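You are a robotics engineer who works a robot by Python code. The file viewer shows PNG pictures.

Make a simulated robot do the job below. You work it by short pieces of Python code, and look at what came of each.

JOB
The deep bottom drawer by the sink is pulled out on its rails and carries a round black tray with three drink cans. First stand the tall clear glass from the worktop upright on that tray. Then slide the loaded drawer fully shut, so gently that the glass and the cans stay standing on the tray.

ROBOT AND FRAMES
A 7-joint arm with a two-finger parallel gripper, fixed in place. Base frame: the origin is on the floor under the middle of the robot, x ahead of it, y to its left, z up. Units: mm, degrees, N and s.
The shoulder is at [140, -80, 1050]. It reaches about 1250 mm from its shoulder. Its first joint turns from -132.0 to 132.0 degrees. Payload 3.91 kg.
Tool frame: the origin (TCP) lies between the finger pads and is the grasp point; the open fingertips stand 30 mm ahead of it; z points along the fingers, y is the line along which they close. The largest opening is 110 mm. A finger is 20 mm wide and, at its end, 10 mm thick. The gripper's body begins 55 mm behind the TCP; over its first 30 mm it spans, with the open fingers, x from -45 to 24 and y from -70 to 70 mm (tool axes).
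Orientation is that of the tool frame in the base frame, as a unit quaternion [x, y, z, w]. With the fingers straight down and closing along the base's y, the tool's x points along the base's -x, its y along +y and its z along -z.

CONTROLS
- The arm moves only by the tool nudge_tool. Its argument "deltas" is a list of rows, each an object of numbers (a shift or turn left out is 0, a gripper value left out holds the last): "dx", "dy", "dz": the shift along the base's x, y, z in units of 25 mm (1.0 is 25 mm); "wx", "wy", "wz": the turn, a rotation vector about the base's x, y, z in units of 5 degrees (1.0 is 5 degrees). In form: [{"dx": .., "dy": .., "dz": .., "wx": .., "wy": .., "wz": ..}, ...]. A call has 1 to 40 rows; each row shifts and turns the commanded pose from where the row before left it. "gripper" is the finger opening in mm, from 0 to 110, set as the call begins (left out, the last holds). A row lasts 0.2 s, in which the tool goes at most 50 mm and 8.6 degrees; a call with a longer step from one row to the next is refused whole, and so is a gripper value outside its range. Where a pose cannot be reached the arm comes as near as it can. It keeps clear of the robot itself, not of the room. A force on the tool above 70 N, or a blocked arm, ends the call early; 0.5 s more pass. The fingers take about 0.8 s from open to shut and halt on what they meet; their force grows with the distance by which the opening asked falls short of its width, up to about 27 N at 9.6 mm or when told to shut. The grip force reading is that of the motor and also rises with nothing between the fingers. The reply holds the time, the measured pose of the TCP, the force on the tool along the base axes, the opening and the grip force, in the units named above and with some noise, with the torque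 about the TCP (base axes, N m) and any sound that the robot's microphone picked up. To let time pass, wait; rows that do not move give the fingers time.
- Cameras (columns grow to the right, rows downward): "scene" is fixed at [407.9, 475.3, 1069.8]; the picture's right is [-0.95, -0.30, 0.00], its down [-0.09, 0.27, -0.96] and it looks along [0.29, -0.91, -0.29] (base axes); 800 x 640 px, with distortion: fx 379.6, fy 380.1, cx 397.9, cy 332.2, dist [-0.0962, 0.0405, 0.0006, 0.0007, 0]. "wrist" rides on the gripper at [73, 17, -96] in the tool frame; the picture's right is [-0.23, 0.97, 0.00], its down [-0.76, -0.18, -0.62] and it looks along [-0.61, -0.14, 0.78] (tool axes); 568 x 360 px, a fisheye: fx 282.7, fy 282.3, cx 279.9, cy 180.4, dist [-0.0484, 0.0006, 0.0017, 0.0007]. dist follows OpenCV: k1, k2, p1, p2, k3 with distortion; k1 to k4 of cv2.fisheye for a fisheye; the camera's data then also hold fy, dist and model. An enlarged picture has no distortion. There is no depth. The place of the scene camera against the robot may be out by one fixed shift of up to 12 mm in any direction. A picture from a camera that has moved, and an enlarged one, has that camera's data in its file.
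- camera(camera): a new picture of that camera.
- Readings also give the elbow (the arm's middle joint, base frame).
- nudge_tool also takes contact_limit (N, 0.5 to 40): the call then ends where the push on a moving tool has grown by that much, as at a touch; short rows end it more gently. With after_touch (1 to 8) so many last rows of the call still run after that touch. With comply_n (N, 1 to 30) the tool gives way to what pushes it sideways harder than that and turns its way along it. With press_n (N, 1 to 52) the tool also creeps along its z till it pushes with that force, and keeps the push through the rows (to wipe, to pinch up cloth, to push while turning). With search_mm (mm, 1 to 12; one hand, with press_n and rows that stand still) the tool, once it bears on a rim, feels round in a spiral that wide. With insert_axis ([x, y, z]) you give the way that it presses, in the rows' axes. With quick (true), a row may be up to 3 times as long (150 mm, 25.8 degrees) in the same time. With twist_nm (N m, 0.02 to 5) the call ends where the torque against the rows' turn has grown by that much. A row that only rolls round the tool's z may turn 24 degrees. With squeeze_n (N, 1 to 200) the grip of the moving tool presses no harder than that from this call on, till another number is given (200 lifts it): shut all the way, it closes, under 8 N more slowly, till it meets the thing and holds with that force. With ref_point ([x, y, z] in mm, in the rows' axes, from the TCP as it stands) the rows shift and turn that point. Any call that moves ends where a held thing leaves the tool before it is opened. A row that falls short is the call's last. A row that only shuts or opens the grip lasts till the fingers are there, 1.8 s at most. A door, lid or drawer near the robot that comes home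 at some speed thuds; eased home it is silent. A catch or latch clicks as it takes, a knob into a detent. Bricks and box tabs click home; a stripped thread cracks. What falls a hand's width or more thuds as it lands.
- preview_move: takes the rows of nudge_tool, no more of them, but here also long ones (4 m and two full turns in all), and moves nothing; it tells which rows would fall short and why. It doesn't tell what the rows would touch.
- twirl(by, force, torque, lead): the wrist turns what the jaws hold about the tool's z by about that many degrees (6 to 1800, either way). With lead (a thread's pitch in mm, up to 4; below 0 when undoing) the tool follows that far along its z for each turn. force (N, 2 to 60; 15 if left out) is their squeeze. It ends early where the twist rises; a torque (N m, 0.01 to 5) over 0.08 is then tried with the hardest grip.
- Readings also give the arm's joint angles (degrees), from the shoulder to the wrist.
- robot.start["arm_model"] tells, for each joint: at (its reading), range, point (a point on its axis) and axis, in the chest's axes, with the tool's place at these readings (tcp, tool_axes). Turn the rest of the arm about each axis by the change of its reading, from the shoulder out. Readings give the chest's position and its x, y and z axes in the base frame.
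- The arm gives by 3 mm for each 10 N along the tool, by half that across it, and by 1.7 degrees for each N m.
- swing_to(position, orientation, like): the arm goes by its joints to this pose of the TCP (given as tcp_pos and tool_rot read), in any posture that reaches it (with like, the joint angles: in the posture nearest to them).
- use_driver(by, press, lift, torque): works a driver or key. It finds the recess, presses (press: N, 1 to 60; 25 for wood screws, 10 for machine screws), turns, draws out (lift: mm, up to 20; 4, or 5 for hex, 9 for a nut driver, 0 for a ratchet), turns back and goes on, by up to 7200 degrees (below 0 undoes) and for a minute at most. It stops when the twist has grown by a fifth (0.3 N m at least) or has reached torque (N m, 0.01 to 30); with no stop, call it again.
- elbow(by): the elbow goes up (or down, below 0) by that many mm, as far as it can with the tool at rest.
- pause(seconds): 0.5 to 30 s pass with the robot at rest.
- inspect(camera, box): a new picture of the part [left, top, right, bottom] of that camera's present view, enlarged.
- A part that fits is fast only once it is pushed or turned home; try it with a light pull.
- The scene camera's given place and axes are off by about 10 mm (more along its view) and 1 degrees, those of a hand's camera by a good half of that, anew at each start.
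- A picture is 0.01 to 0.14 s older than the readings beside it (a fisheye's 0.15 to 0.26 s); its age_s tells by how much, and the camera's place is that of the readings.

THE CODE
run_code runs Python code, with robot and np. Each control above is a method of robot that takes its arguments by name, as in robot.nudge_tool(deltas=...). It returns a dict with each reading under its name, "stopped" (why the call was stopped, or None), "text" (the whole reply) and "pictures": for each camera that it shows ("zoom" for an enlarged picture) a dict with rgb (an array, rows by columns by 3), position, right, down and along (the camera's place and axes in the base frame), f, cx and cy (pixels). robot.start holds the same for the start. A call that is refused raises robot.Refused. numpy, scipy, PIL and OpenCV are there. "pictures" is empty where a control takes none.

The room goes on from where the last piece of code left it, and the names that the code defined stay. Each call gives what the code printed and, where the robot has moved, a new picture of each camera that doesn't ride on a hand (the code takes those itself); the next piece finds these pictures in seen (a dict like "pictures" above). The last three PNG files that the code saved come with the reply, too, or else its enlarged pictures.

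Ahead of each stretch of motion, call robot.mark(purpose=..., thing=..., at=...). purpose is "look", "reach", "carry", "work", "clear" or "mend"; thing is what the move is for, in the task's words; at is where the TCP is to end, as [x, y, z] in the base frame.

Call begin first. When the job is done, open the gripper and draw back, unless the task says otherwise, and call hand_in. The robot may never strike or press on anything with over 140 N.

Request:
begin()

```text
The code runs in /workdir/runs/start0.
clock: 0.0
tcp_pos: [137.5, -498.1, 1189.0]
tool_rot: [0.0, 1.0, 0.0, 0.0]
wrist_force: [-0.5, 0.2, -1.0]
torque: [0.0, -0.02, 0.0]
grip_width: 110.0
gripper_force: 0.0
joint angles: [88.7, -9.2, -1.5, 127.5, -0.3, 61.7, -90.0]
elbow: [139.4, -37.5, 1589.1]
chest position: [140.7, 0.6, 1049.3]
chest axes: [[1.0, 0.0, 0.0], [0.0, 1.0, 0.0001], [0.0, -0.0001, 1.0]]
at 0 s; pictures: scene
```

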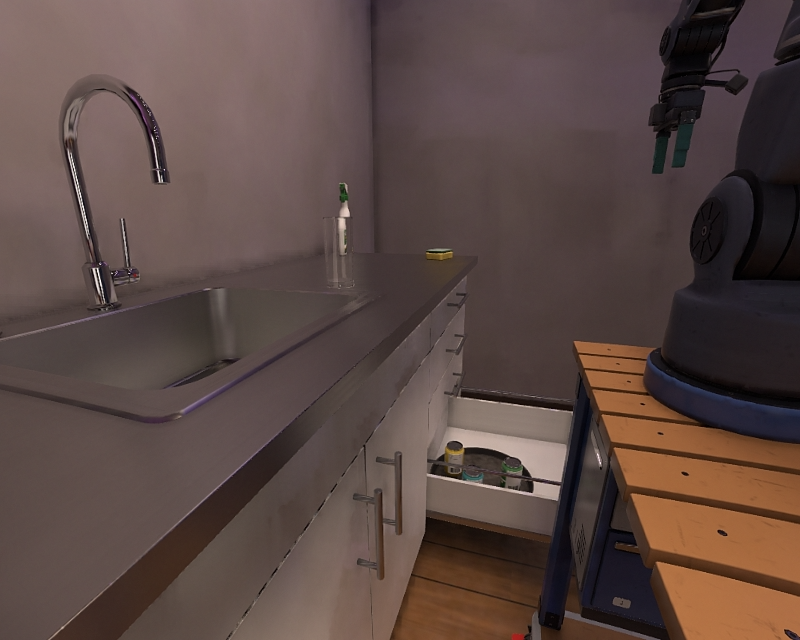

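```python
print(robot.start.keys())
print(robot.start['arm_model'])
from PIL import Image
import cv2
def save(p,name,scale=1):
    im=Image.fromarray(p['rgb'])
    if scale!=1: im=im.resize((int(im.width*scale),int(im.height*scale)),Image.LANCZOS)
    im.save(name)
def meta(p): return {k:v for k,v in p.items() if k!='rgb'}
s0=robot.start['pictures']['scene']; print(meta(s0))
z1=robot.inspect(camera='scene',box=[290,170,410,300])['pictures']['zoom']; print(meta(z1),z1['rgb'].shape)
z2=robot.inspect(camera='scene',box=[410,380,590,550])['pictures']['zoom']; print(meta(z2),z2['rgb'].shape)
w0=robot.camera(camera='wrist')['pictures']['wrist']; print(meta(w0))
save(z1,'z1.png');save(z2,'z2.png');save(w0,'w0.png',2)
```

```text
dict_keys(['stopped', 'text', 'clock', 'tcp_pos', 'tool_rot', 'wrist_force', 'torque', 'grip_width', 'gripper_force', 'joint angles', 'elbow', 'chest position', 'chest axes', 'pictures', 'arm_model'])
{'at': [88.66, -9.21, -1.53, 127.48, -0.28, 61.74, -90.03], 'range': [[-129.0, 129.0], [-84.0, 118.0], [-147.0, 147.0], [2.0, 147.0], [-164.0, 164.0], [-115.0, 115.0], [-172.0, 172.0]], 'point': [[0.0, -80.0, -169.8], [0.0, -79.9, 0.2], [-0.6, -54.0, 160.3], [-2.2, -37.3, 541.1], [-2.5, -199.1, 504.7], [-2.7, -498.1, 344.0], [-2.7, -498.1, 274.0]], 'axis': [[0.0, -0.0001, -1.0], [0.9997, 0.0234, 0.0], [-0.0038, 0.1601, 0.9871], [1.0, -0.0029, 0.0043], [-0.0005, -0.8808, -0.4735], [1.0, -0.0006, 0.0], [0.0, 0.0001, -1.0]], 'slides': [False, False, False, False, False, False, False], 'tcp': [-2.7, -498.1, 139.0], 'tool_axes': [[-1.0, 0.0, 0.0], [0.0, 1.0, 0.0001], [0.0, 0.0001, -1.0]]}
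{'position': array([ 407.9,  475.3, 1069.8]), 'right': array([-0.9525, -0.3045,  0.    ]), 'down': array([-0.0873,  0.2732, -0.958 ]), 'along': array([ 0.2917, -0.9125, -0.2868]), 'f': 379.6, 'cx': 397.9, 'cy': 332.2, 'fy': 380.1, 'dist': array([-0.0962,  0.0405,  0.0006,  0.0007,  0.    ]), 'model': 'radial', 'age_s': 0.025}
{'position': array([ 407.9,  475.3, 1069.8]), 'right': array([-0.9525, -0.3045,  0.    ]), 'down': array([-0.0873,  0.2732, -0.958 ]), 'along': array([ 0.2917, -0.9125, -0.2868]), 'f': 1814.3, 'cx': 635.1, 'cy': 793.9, 'age_s': 0.025} (640, 800, 3)
{'position': array([ 407.9,  475.3, 1069.8]), 'right': array([-0.9525, -0.3045,  0.    ]), 'down': array([-0.0873,  0.2732, -0.958 ]), 'along': array([ 0.2917, -0.9125, -0.2868]), 'f': 1354.2, 'cx': 20.4, 'cy': -170.6, 'age_s': 0.025} (640, 800, 3)
{'position': array([  64.4, -480.4, 1284.4]), 'right': array([ 2.272e-01,  9.738e-01, -2.000e-04]), 'down': array([ 0.7615, -0.1776,  0.6233]), 'along': array([ 0.6069, -0.1418, -0.782 ]), 'f': 282.7, 'cx': 279.9, 'cy': 180.4, 'fy': 282.3, 'dist': array([-0.0484,  0.0006,  0.0017,  0.0007]), 'model': 'fisheye', 'age_s': 0.193}
at 0 s; pictures: z1.png, z2.png, w0.png
```

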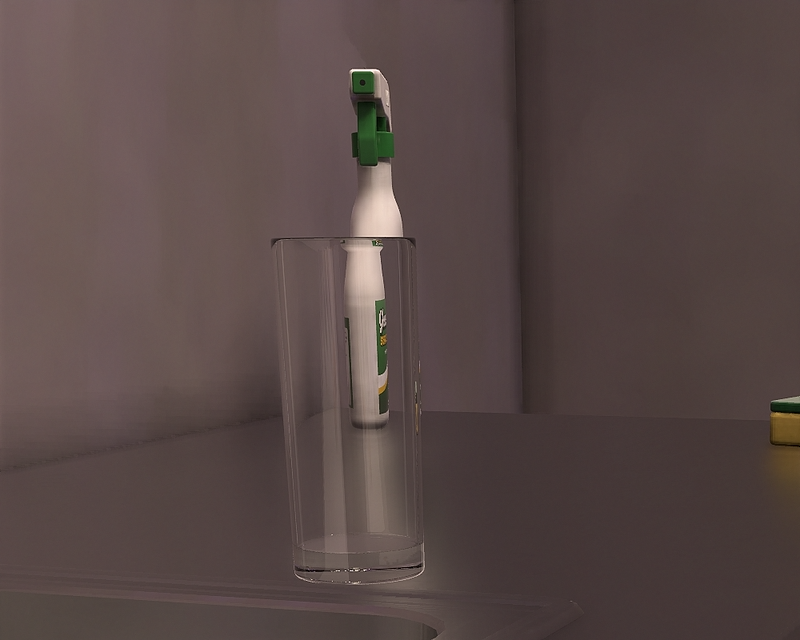

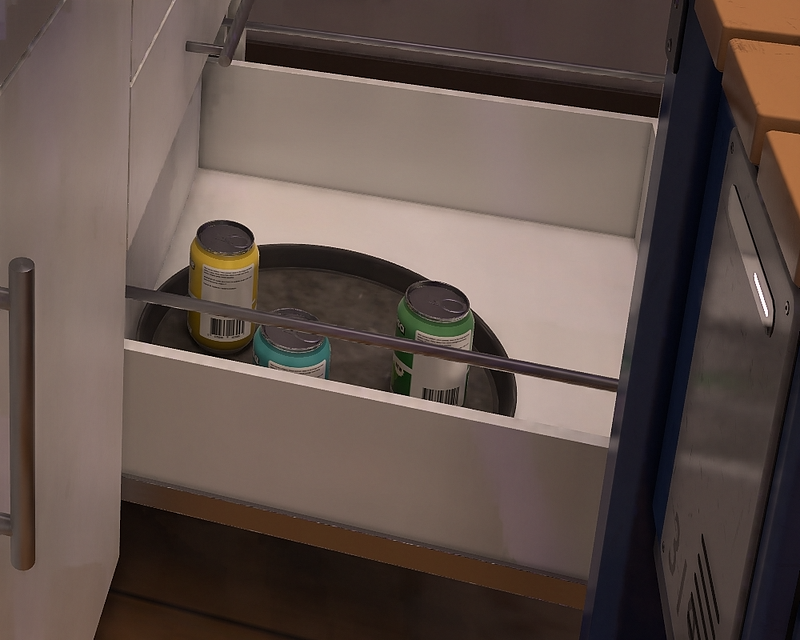

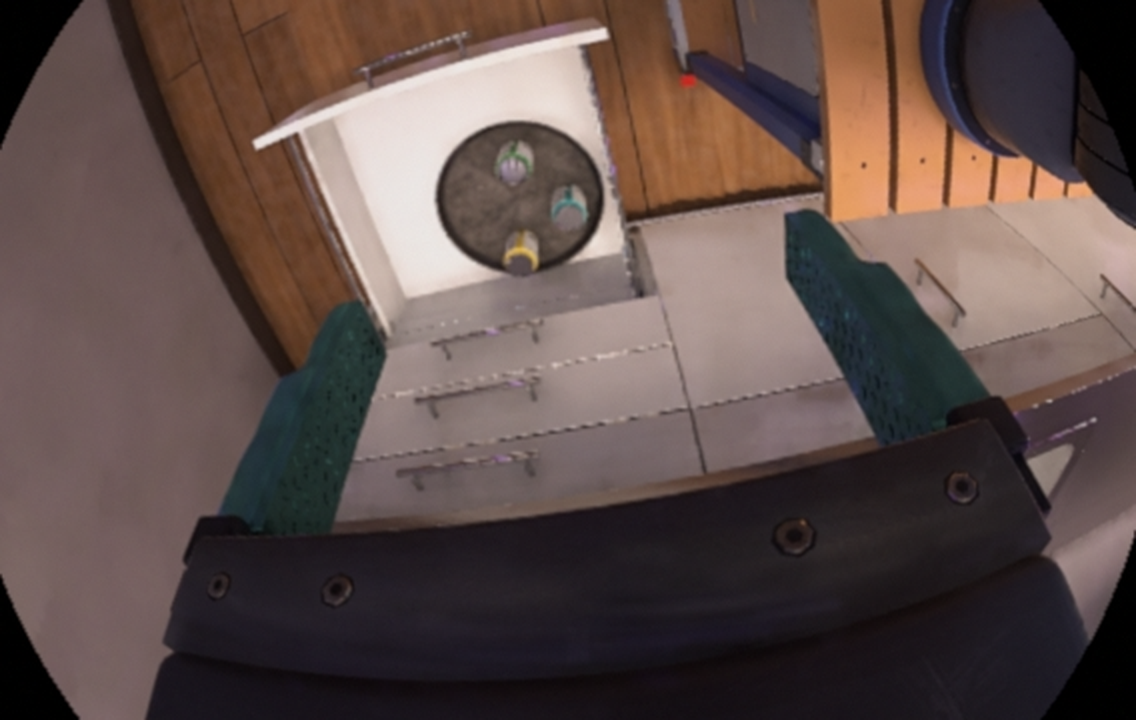

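```python
def ray(p,u,v):
    if 'dist' in p and p.get('model')=='fisheye':
        K=np.array([[p['f'],0,p['cx']],[0,p['fy'],p['cy']],[0,0,1.]])
        x,y=cv2.fisheye.undistortPoints(np.array([[[u,v]]],float),K,np.array(p['dist'],float))[0,0]
    elif 'dist' in p:
        K=np.array([[p['f'],0,p['cx']],[0,p['fy'],p['cy']],[0,0,1.]])
        x,y=cv2.undistortPointsIter(np.array([[[u,v]]],float),K,np.array(p['dist'],float),None,None,(3,100,1e-9))[0,0]
    else:
        x=(u-p['cx'])/p['f']; y=(v-p['cy'])/p.get('fy',p['f'])
    d=x*np.array(p['right'])+y*np.array(p['down'])+np.array(p['along'])
    return np.array(p['position'],float),d/np.linalg.norm(d)
def proj(p,P):
    P=np.atleast_2d(np.array(P,float))-p['position']
    c=np.stack([P@p['right'],P@p['down'],P@p['along']],1)
    if 'dist' in p:
        K=np.array([[p['f'],0,p['cx']],[0,p['fy'],p['cy']],[0,0,1.]])
        if p.get('model')=='fisheye':
            r=np.hypot(c[:,0],c[:,1]); th=np.arctan2(r,c[:,2]); k=p['dist']
            td=th*(1+k[0]*th**2+k[1]*th**4+k[2]*th**6+k[3]*th**8)
            return np.stack([p['cx']+p['f']*td*c[:,0]/r,p['cy']+p['fy']*td*c[:,1]/r],1)
        return cv2.projectPoints(c,np.zeros(3),np.zeros(3),K,np.array(p['dist'],float))[0][:,0]
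    return np.stack([p['cx']+p['f']*c[:,0]/c[:,2],p['cy']+p.get('fy',p['f'])*c[:,1]/c[:,2]],1)
def onplane(p,u,v,ax,val):
    o,d=ray(p,u,v); return o+d*(val-o[ax])/d[ax]
def tri(*obs):
    A=np.zeros((3,3));b=np.zeros(3);rs=[ray(*o) for o in obs]
    for o,d in rs:
        M=np.eye(3)-np.outer(d,d);A+=M;b+=M@o
    X=np.linalg.solve(A,b)
    return X.round(1),[round(float(np.linalg.norm(np.cross(X-o,d))),1) for o,d in rs]
np.set_printoptions(suppress=True,precision=3)
wz1=robot.inspect(camera='wrist',box=[115,0,335,180])['pictures']['zoom']; print(meta(wz1),wz1['rgb'].shape)
wz2=robot.inspect(camera='wrist',box=[170,110,390,270])['pictures']['zoom']; print(meta(wz2),wz2['rgb'].shape)
z3=robot.inspect(camera='scene',box=[390,230,600,440])['pictures']['zoom']; print(meta(z3),z3['rgb'].shape)
save(wz1,'wz1.png',2);save(wz2,'wz2.png',2);save(z3,'z3.png',1.5)
```

```text
{'position': array([  64.4, -480.4, 1284.4]), 'right': array([ 0.227,  0.974, -0.   ]), 'down': array([ 0.761, -0.178,  0.623]), 'along': array([ 0.607, -0.142, -0.782]), 'f': 523.4, 'cx': 443.5, 'cy': 527.1, 'age_s': 0.193} (568, 568, 3)
{'position': array([  64.4, -480.4, 1284.4]), 'right': array([ 0.227,  0.974, -0.   ]), 'down': array([ 0.761, -0.178,  0.623]), 'along': array([ 0.607, -0.142, -0.782]), 'f': 657.7, 'cx': 283.5, 'cy': 257.5, 'age_s': 0.193} (568, 568, 3)
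{'position': array([ 407.9,  475.3, 1069.8]), 'right': array([-0.953, -0.304,  0.   ]), 'down': array([-0.087,  0.273, -0.958]), 'along': array([ 0.292, -0.912, -0.287]), 'f': 1123.7, 'cx': 103.5, 'cy': 311.7, 'age_s': 0.025} (640, 800, 3)
at 0 s; pictures: wz1.png, wz2.png, z3.png
```

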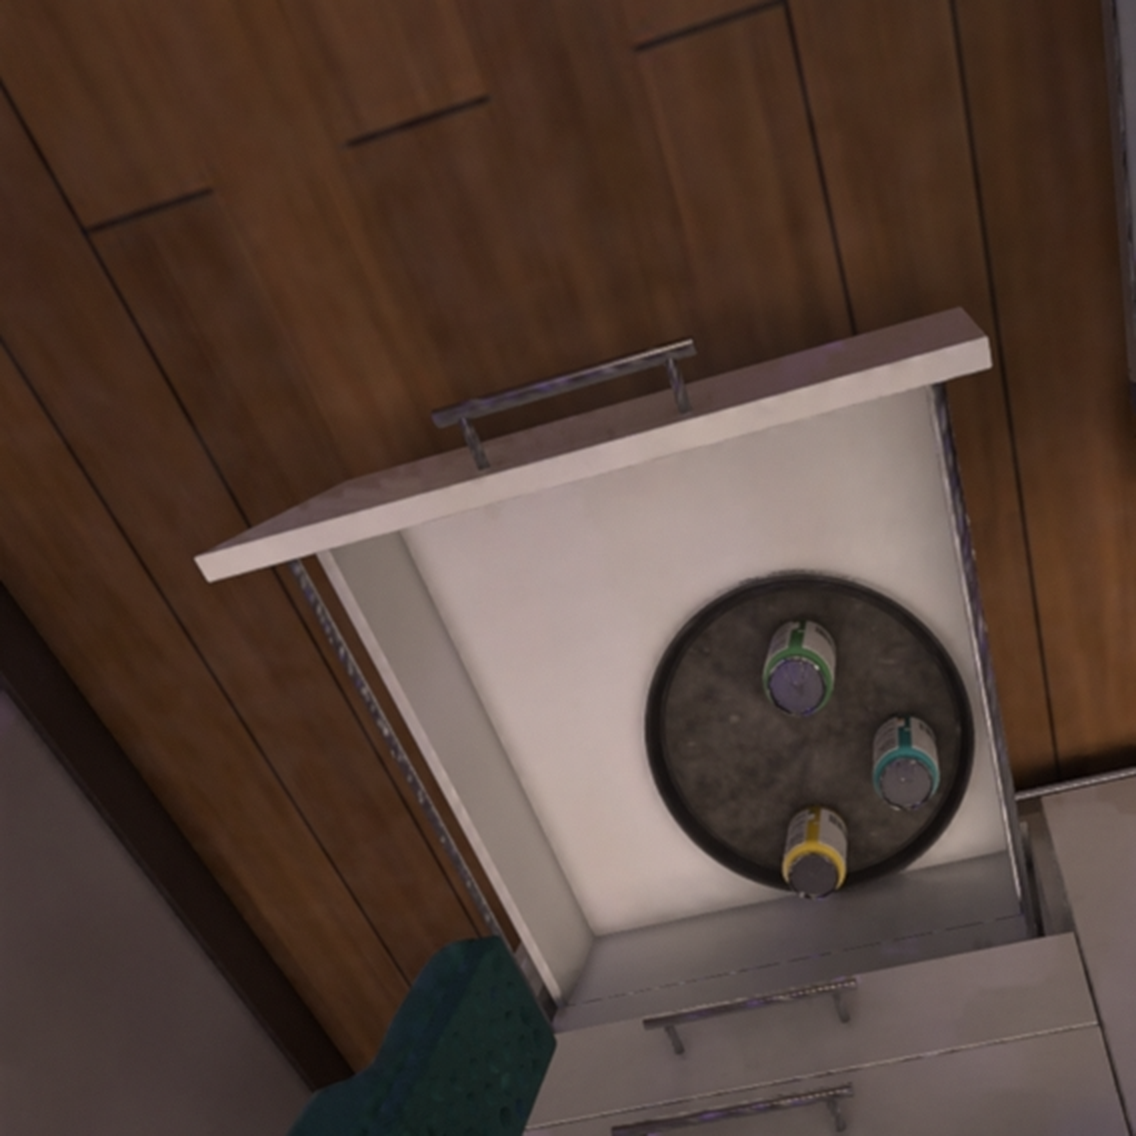

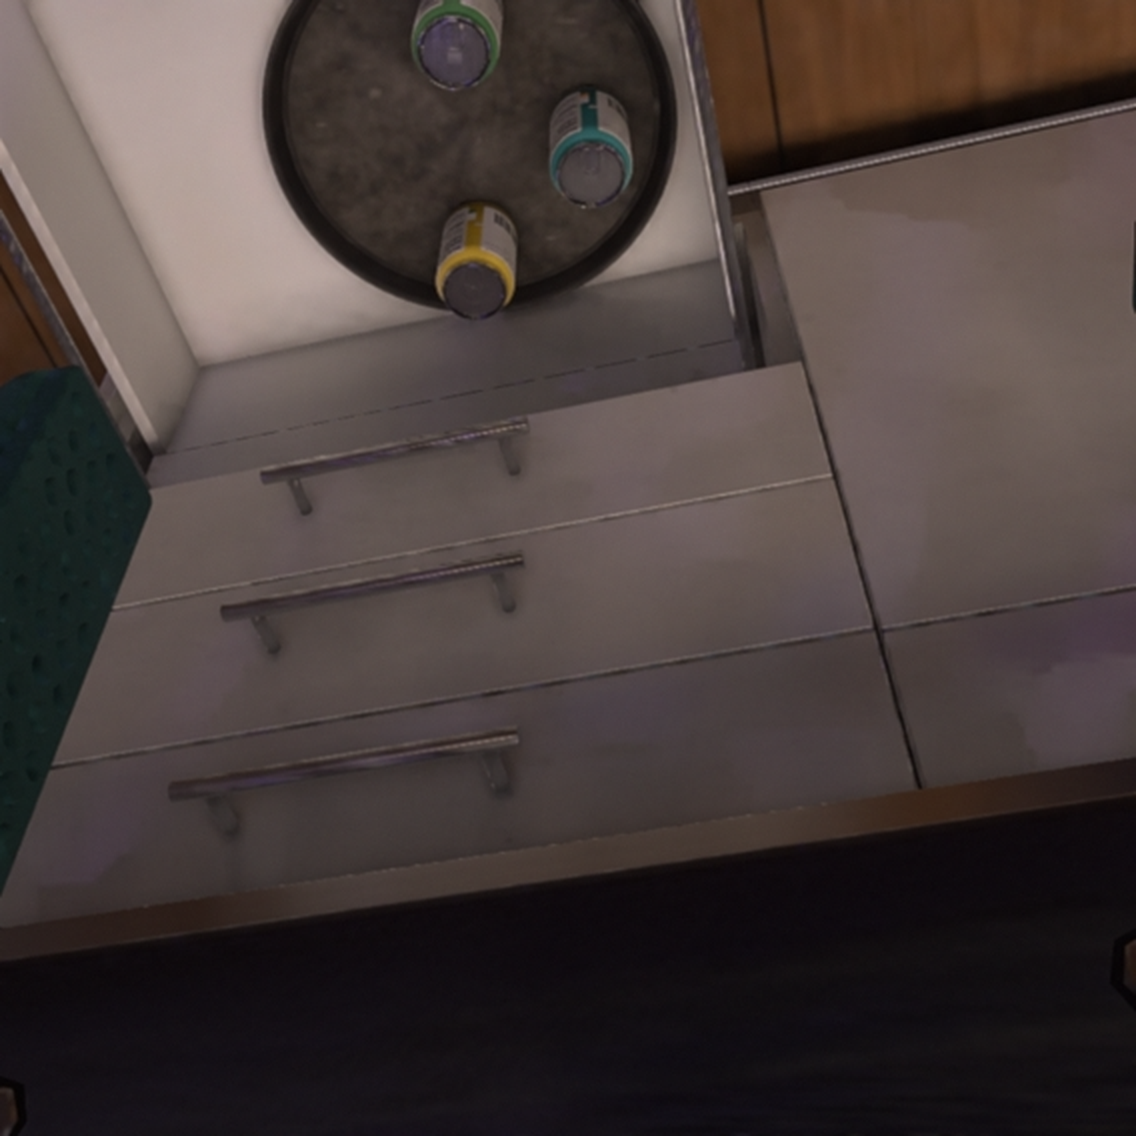

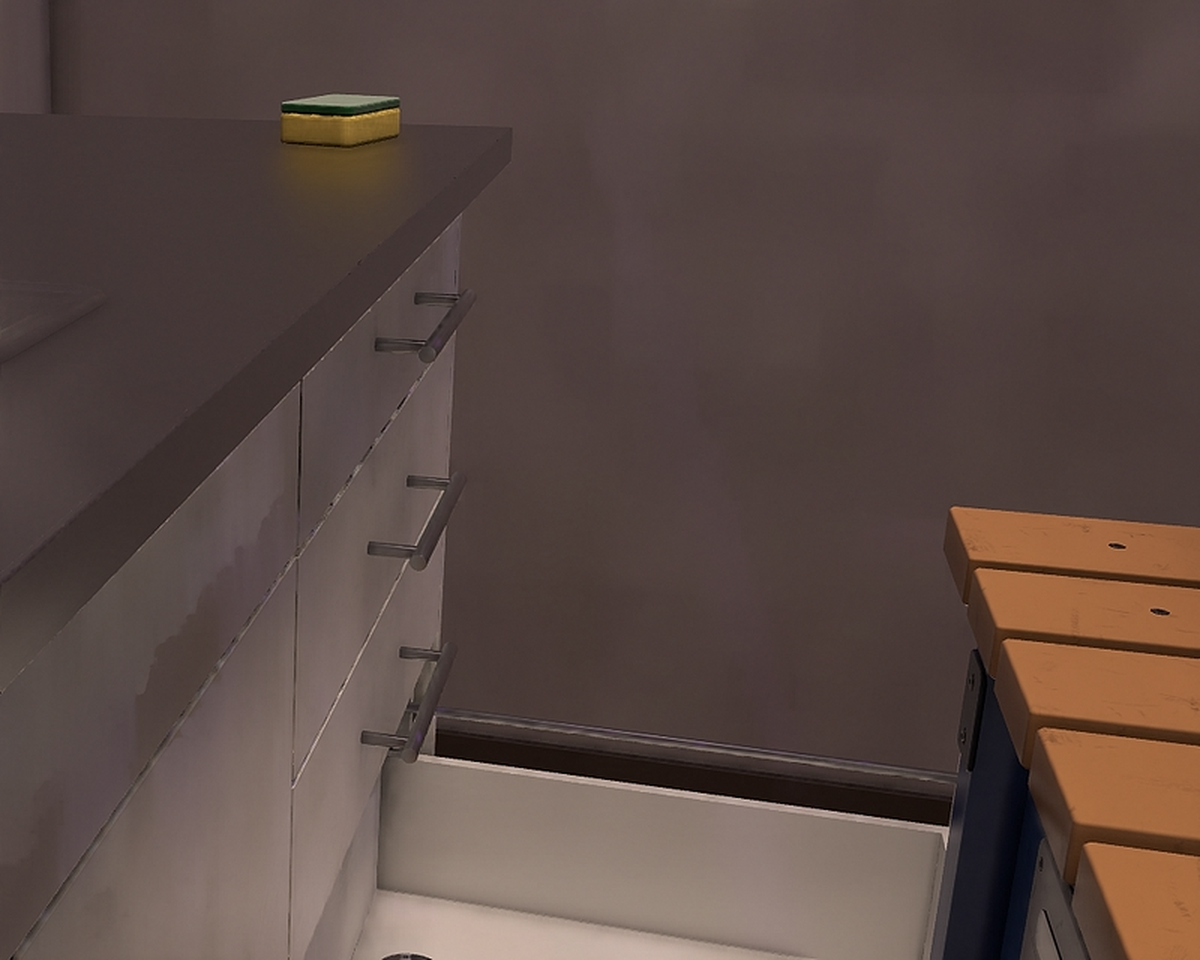

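```python
def S(p,u,v,s): return (p,(u+.5)/s-.5,(v+.5)/s-.5)
pairs={
'green top':(S(wz1,797,686,2),(z2,437,300)),
'teal top':(S(wz1,906,783,2),(z2,293,330)),
'yellow top':(S(wz1,813,874,2),(z2,225,237)),
'floor back -y':(S(wz1,595,936,2),(z2,199,167)),
'side top back -y':(S(wz2,160,453,2),(z2,203,60)),
'h1 +y end':(S(wz2,518,738,2),S(z3,427,354,1.5)),
'h2 +y end':(S(wz2,523,560,2),S(z3,417,563,1.5)),
'h3 +y end':(S(wz2,528,425,2),S(z3,408,756,1.5)),
'h1 -y end':(S(wz2,169,792,2),S(z3,470,295,1.5)),
'h2 -y end':(S(wz2,221,613,2),S(z3,460,478,1.5)),
'h3 -y end':(S(wz2,261,477,2),S(z3,451,648,1.5)),
'h1 +y foot':(S(wz2,501,790,2),S(z3,377,344,1.5)),
'h1 -y foot':(S(wz2,229,830,2),S(z3,416,298,1.5)),
'h3 +y foot':(S(wz2,514,471,2),S(z3,362,738,1.5)),
'h3 -y foot':(S(wz2,306,511,2),S(z3,401,653,1.5)),
'seam 1':(S(wz2,878,629,2),S(z3,298,556,1.5)),
'seam 2':(S(wz2,833,477,2),S(z3,293,787,1.5)),
'table corner':(S(w0,829,220,2),S(z3,952,507,1.5)),
}
for k,v in pairs.items(): print(k,*tri(*v))
```

```text
green top [ 371.3 -638.1  313.8] [2.3, 2.3]
teal top [ 489.6 -561.1  309.6] [1.5, 1.5]
yellow top [ 567.1 -677.8  312.5] [0.8, 0.8]
floor back -y [ 644.4 -979.5  204.6] [1.1, 1.1]
side top back -y [ 645.6 -985.   344.5] [1.5, 1.5]
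h1 +y end [ 568.2 -624.6  818.8] [2.3, 2.3]
h2 +y end [ 569.3 -626.3  671.4] [1.1, 1.1]
h3 +y end [ 569.6 -626.9  524.5] [0.6, 0.6]
h1 -y end [ 565.1 -819.1  822.3] [3.5, 3.5]
h2 -y end [ 566.4 -821.9  675.4] [2.0, 2.0]
h3 -y end [ 567.2 -823.8  529.4] [0.9, 0.9]
h1 +y foot [ 605.6 -643.8  819.2] [2.0, 2.0]
h1 -y foot [ 603.9 -800.5  821.3] [3.3, 3.3]
h3 +y foot [ 606.8 -646.7  524. ] [0.7, 0.7]
h3 -y foot [ 605.  -803.7  528.1] [1.0, 1.0]
seam 1 [ 608.7 -426.1  740.3] [1.2, 1.2]
seam 2 [ 609.6 -428.5  592.1] [0.2, 0.2]
table corner [ 294.9 -283.9  847.8] [3.3, 3.3]
at 0 s; pictures: none, as the robot has not moved
```

```python
print('lower corner of drawer3 +y',onplane(*S(wz2,803,362,2),0,608))
print('lower edge of drawer3 -y',onplane(*S(wz2,151,489,2),0,605))
# worktop edge: scene top corner, bottom corner
for x in (575,580,585,590):
    print(x,'scene top',onplane(*S(z3,512,128,1.5),0,x),'bot',onplane(*S(z3,511,161,1.5),0,x),'near top',onplane(*S(z3,0,585,1.5),0,x),'near bot',onplane(*S(z3,0,692,1.5),0,x))
    print('   wrist bot',onplane(*S(wz2,5,926,2),0,x),onplane(*S(wz2,1130,759,2),0,x))
for z in (910,920,930):
    c=onplane(z1,360,571,2,z); l=onplane(z1,294,572,2,z); r=onplane(z1,425,568,2,z)
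    top=onplane(z1,343,239,1,c[1]); tl=onplane(z1,271,240,1,c[1]); tr=onplane(z1,416,239,1,c[1])
    print(z,c,np.linalg.norm(l-r),top,np.linalg.norm(tl-tr))
    print(' spray',onplane(z1,370,426,2,z),'sponge',onplane(*S(z3,340,143,1.5),2,z))
for z in (440,445):
  for uv in ((195,558),(209,582),(988,337),(991,366)):
    print(z,uv,onplane(*S(wz1,*uv,2),2,z))
print('tray')
for uv in ((645,725),(800,571),(974,740),(815,893)):
    print(uv,onplane(*S(wz1,*uv,2),2,220))
z4=robot.inspect(camera='scene',box=[305,205,375,295])['pictures']['zoom']; print(meta(z4))
save(z4,'z4.png',1.5)
z5=robot.inspect(camera='scene',box=[600,0,800,200])['pictures']['zoom']; print(meta(z5))
save(z5,'z5.png',1.5)
```

```text
lower corner of drawer3 +y [ 608.    -428.574  452.75 ]
lower edge of drawer3 -y [ 605.    -944.99   457.828]
575 scene top [  575.    -1123.739   924.658] bot [  575.    -1132.225   893.728] near top [575.     88.126 911.688] near bot [575.     90.171 881.69 ]
   wrist bot [ 575.    -899.632  883.1  ] [ 575.    -334.326  881.548]
580 scene top [  580.    -1171.585   920.315] bot [  580.    -1180.326   888.459] near top [580.     76.541 906.957] near bot [580.     78.647 876.061]
   wrist bot [ 580.    -903.737  879.17 ] [ 580.    -332.896  877.603]
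585 scene top [  585.    -1219.432   915.972] bot [  585.    -1228.426   883.191] near top [585.     64.956 902.226] near bot [585.     67.123 870.432]
   wrist bot [ 585.    -907.842  875.24 ] [ 585.    -331.465  873.658]
590 scene top [  590.    -1267.279   911.629] bot [  590.    -1276.527   877.922] near top [590.     53.371 897.495] near bot [590.     55.599 864.804]
   wrist bot [ 590.    -911.948  871.311] [ 590.    -330.035  869.713]
910 [ 830.17  -375.089  910.   ] 67.78718733602916 [ 831.509 -375.089 1075.369] 79.27197542648683
 spray [ 1182.526 -1119.279   910.   ] sponge [  727.295 -1085.97    910.   ]
920 [ 803.745 -321.873  920.   ] 63.545185625389045 [ 805.001 -321.873 1075.021] 74.31127608815856
 spray [ 1134.051 -1019.493   920.   ] sponge [ 707.308 -988.268  920.   ]
930 [ 777.32  -268.657  930.   ] 59.303183914748914 [ 778.492 -268.657 1074.672] 69.35057674983004
 spray [1085.577 -919.707  930.   ] sponge [ 687.321 -890.567  930.   ]
440 (195, 558) [  139.052 -1030.267   440.   ]
440 (209, 582) [  156.333 -1030.546   440.   ]
440 (988, 337) [ 138.843 -429.111  440.   ]
440 (991, 366) [ 155.326 -429.877  440.   ]
445 (195, 558) [  138.61  -1027.011   445.   ]
445 (209, 582) [  155.788 -1027.289   445.   ]
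445 (988, 337) [ 138.402 -429.415  445.   ]
445 (991, 366) [ 154.787 -430.176  445.   ]
tray
(645, 725) [ 406.509 -819.274  220.   ]
(800, 571) [ 299.205 -620.796  220.   ]
(974, 740) [ 500.025 -489.118  220.   ]
(815, 893) [ 638.292 -700.741  220.   ]
{'position': array([ 407.9,  475.3, 1069.8]), 'right': array([-0.953, -0.304,  0.   ]), 'down': array([-0.087,  0.273, -0.958]), 'along': array([ 0.292, -0.912, -0.287]), 'f': 2639.5, 'cx': 808.2, 'cy': 898.4, 'age_s': 0.025}
{'position': array([ 407.9,  475.3, 1069.8]), 'right': array([-0.953, -0.304,  0.   ]), 'down': array([-0.087,  0.273, -0.958]), 'along': array([ 0.292, -0.912, -0.287]), 'f': 1127.4, 'cx': -514.3, 'cy': 1046.0, 'age_s': 0.025}
at 0 s; pictures: z4.png, z5.png
```

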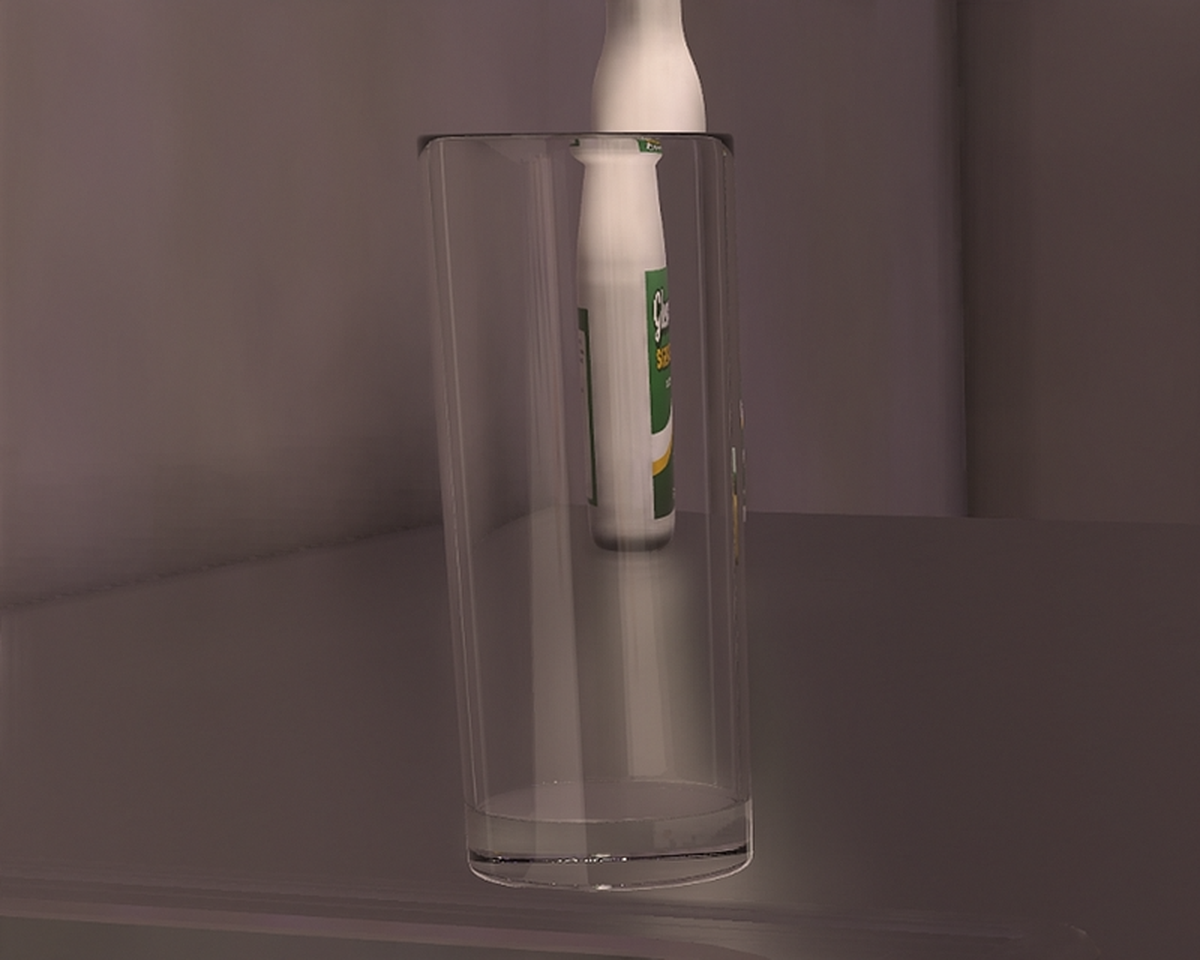

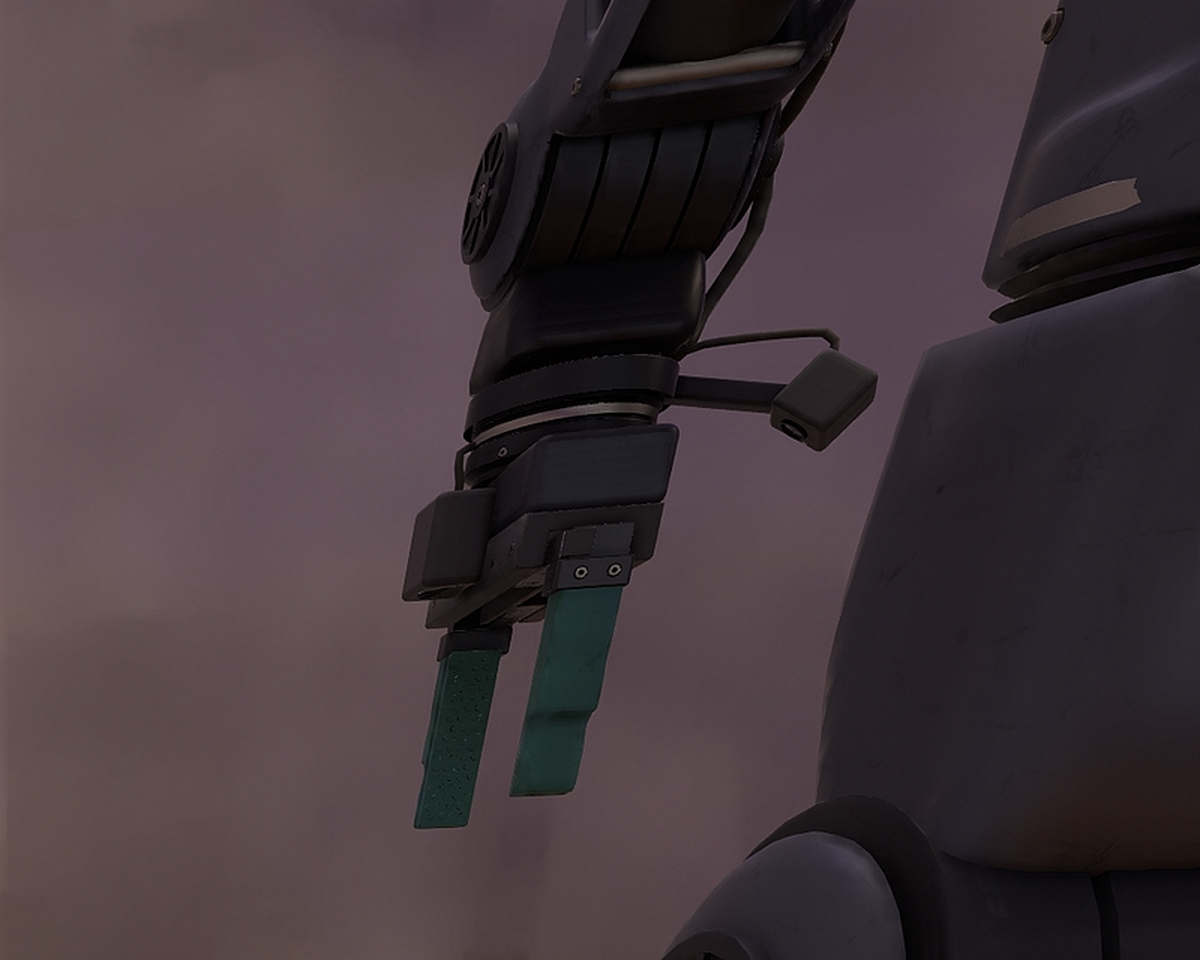

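```python
from scipy.spatial.transform import Rotation as R, Slerp
from scipy.interpolate import CubicSpline
last=robot.start
def show(r):
    print({k:(np.round(r[k],2).tolist() if k!='stopped' else r[k]) for k in ('stopped','clock','tcp_pos','wrist_force','torque','grip_width','gripper_force','joint angles','elbow') if k in r}, np.round(r['tool_rot'],4))
    for l in r['text'].splitlines():
        if any(w in l.lower() for w in ('sound','thud','click','short','heard')): print('  >>',l)
def rows_from(P,Q):
    rows=[]
    for i in range(1,len(P)):
        d=(P[i]-P[i-1])/25; w=np.degrees((Q[i]*Q[i-1].inv()).as_rotvec())/5
        rows.append(dict(dx=float(d[0]),dy=float(d[1]),dz=float(d[2]),wx=float(w[0]),wy=float(w[1]),wz=float(w[2])))
    return rows
def ease(n,ramp=0.3):
    t=(np.arange(n*20)+.5)/(n*20)
    v=np.minimum(1,np.minimum(t,1-t)/ramp); v=.5-.5*np.cos(np.pi*v)
    s=np.concatenate([[0],np.cumsum(v)]); return (s/s[-1])[::20]
def rounded(pts,rad):
    pts=[np.array(p,float) for p in pts]; out=[pts[0]]
    for i in range(1,len(pts)-1):
        a,b,c=pts[i-1:i+2]; r=rad[i-1] if hasattr(rad,'__len__') else rad
        p=b+(a-b)/np.linalg.norm(a-b)*r; q=b+(c-b)/np.linalg.norm(c-b)*r
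        for t in np.linspace(0,1,30): out.append((1-t)**2*p+2*t*(1-t)*b+t*t*q)
    out.append(pts[-1]); return np.array(out)
def plan(pts,q0,q1,n,rad=40,ramp=.3,rs=(0,1)):
    C=rounded(pts,rad); L=np.concatenate([[0],np.cumsum(np.linalg.norm(np.diff(C,axis=0),axis=1))])
    s=ease(n,ramp); P=np.stack([np.interp(s*L[-1],L,C[:,k]) for k in range(3)],1)
    u=np.clip((s-rs[0])/(rs[1]-rs[0]),0,1)
    if rs!=(0,1): u=np.interp(u,np.linspace(0,1,101),ease(100,.25))
    sl=Slerp([0,1],R.concatenate([q0,q1])); Q=[sl(x) for x in u]
    rows=rows_from(P,Q)
    print('len %.0f, max step %.1f mm %.1f deg'%(L[-1],max(25*np.linalg.norm([r['dx'],r['dy'],r['dz']]) for r in rows),max(5*np.linalg.norm([r['wx'],r['wy'],r['wz']]) for r in rows)))
    return rows,P,Q
Qd=R.from_quat([0,1,0,0])
cmdP=np.array(robot.start['tcp_pos'],float); cmdQ=Qd
T1=np.array([735,-375,1160.])
rows,P,Q=plan([cmdP,T1],cmdQ,Qd,18)
print(robot.preview_move(deltas=rows)['text'])
```

```text
len 611, max step 48.5 mm 0.0 deg
every row is in reach
at 0 s; pictures: scene
```

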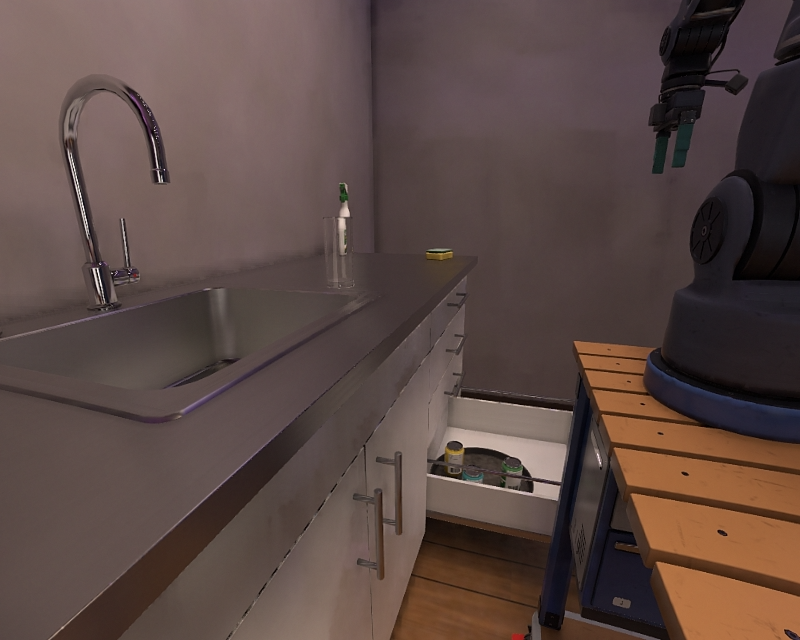

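```python
robot.mark(purpose='reach',thing='tall clear glass',at=[825,-370,1040])
last=robot.nudge_tool(deltas=rows); show(last); cmdP=T1
w1=robot.camera(camera='wrist')['pictures']['wrist']; save(w1,'w1.png',2)
print(proj(w1,[[825,-370,912],[825,-370,1075]]))
```

```text
{'stopped': None, 'clock': 4.0, 'tcp_pos': [735.3, -375.2, 1159.3], 'wrist_force': [0.1, 0.1, 0.6], 'torque': [-0.01, -0.01, 0.0], 'grip_width': 110.0, 'gripper_force': 0.0, 'joint angles': [52.0, 19.2, 31.8, 100.6, -11.2, 63.4, -16.5], 'elbow': [290.9, -236.1, 1549.1]} [ 0.     1.     0.    -0.001]
[[298.187 115.874]
 [308.38  198.557]]
at 4 s; pictures: scene, w1.png
```

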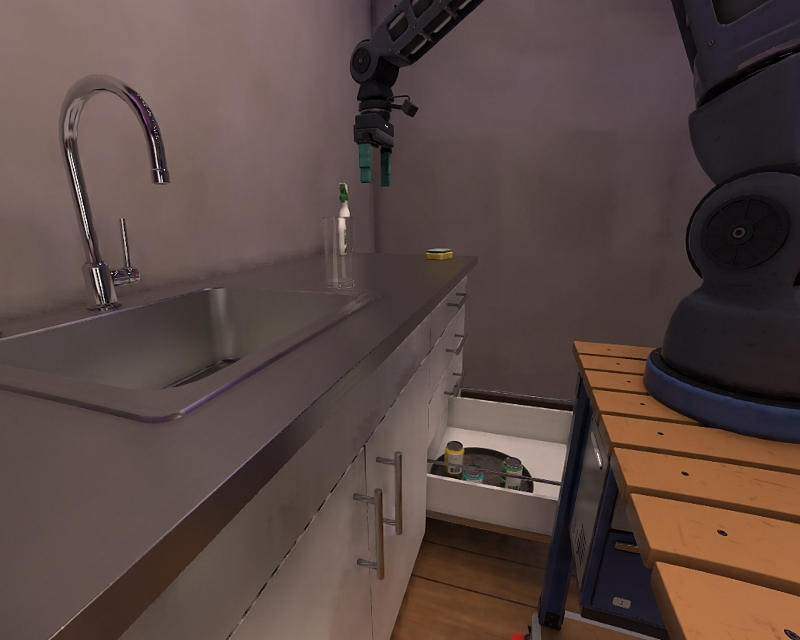

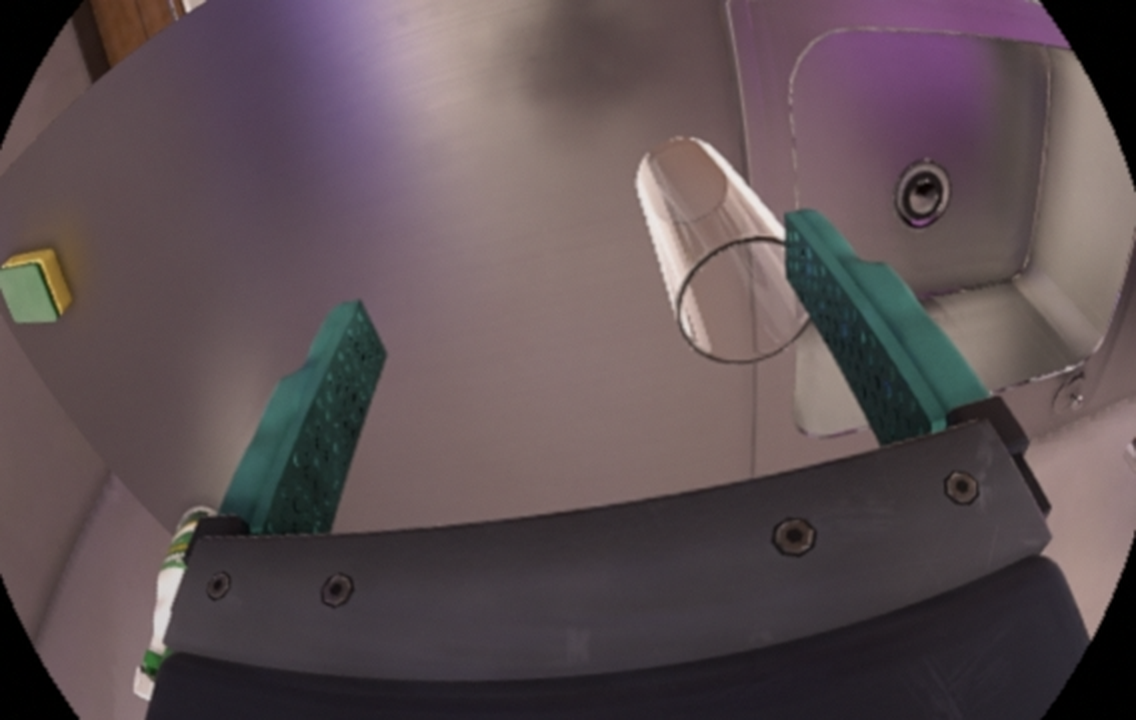

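```python
wz3=robot.inspect(camera='wrist',box=[300,55,440,195])['pictures']['zoom']; print(meta(wz3)); save(wz3,'wz3.png',2)
z6=robot.inspect(camera='scene',box=[305,130,405,240])['pictures']['zoom']; print(meta(z6))
def overlay(p,pts,name,s=2):
    im=cv2.resize(p['rgb'],None,fx=s,fy=s,interpolation=cv2.INTER_CUBIC)
    for u,v in proj(p,pts):
        if abs(u)<5000 and abs(v)<5000: cv2.circle(im,(int(round((u+.5)*s-.5)),int(round((v+.5)*s-.5))),2,(255,0,0),-1)
    Image.fromarray(im).save(name)
def tool2base(r,pts): return R.from_quat(r['tool_rot']).apply(pts)+np.array(r['tcp_pos'])
tips=tool2base(last,[[x,y,30] for x in (-10,10) for y in (-65,-55,55,65)])
overlay(z6,tips,'z6.png',1.5); overlay(w1,tips,'w1.png',2)
```

```text
{'position': array([ 662.3, -357.2, 1253.2]), 'right': array([0.226, 0.974, 0.   ]), 'down': array([ 0.763, -0.177,  0.622]), 'along': array([ 0.606, -0.141, -0.783]), 'f': 880.2, 'cx': -63.1, 'cy': 505.1, 'age_s': 0.21}
{'position': array([ 407.9,  475.3, 1069.8]), 'right': array([-0.953, -0.304,  0.   ]), 'down': array([-0.087,  0.273, -0.958]), 'along': array([ 0.292, -0.912, -0.287]), 'f': 2098.7, 'cx': 645.3, 'cy': 1152.2, 'age_s': 0.042}
at 4 s; pictures: wz3.png, z6.png, w1.png
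```

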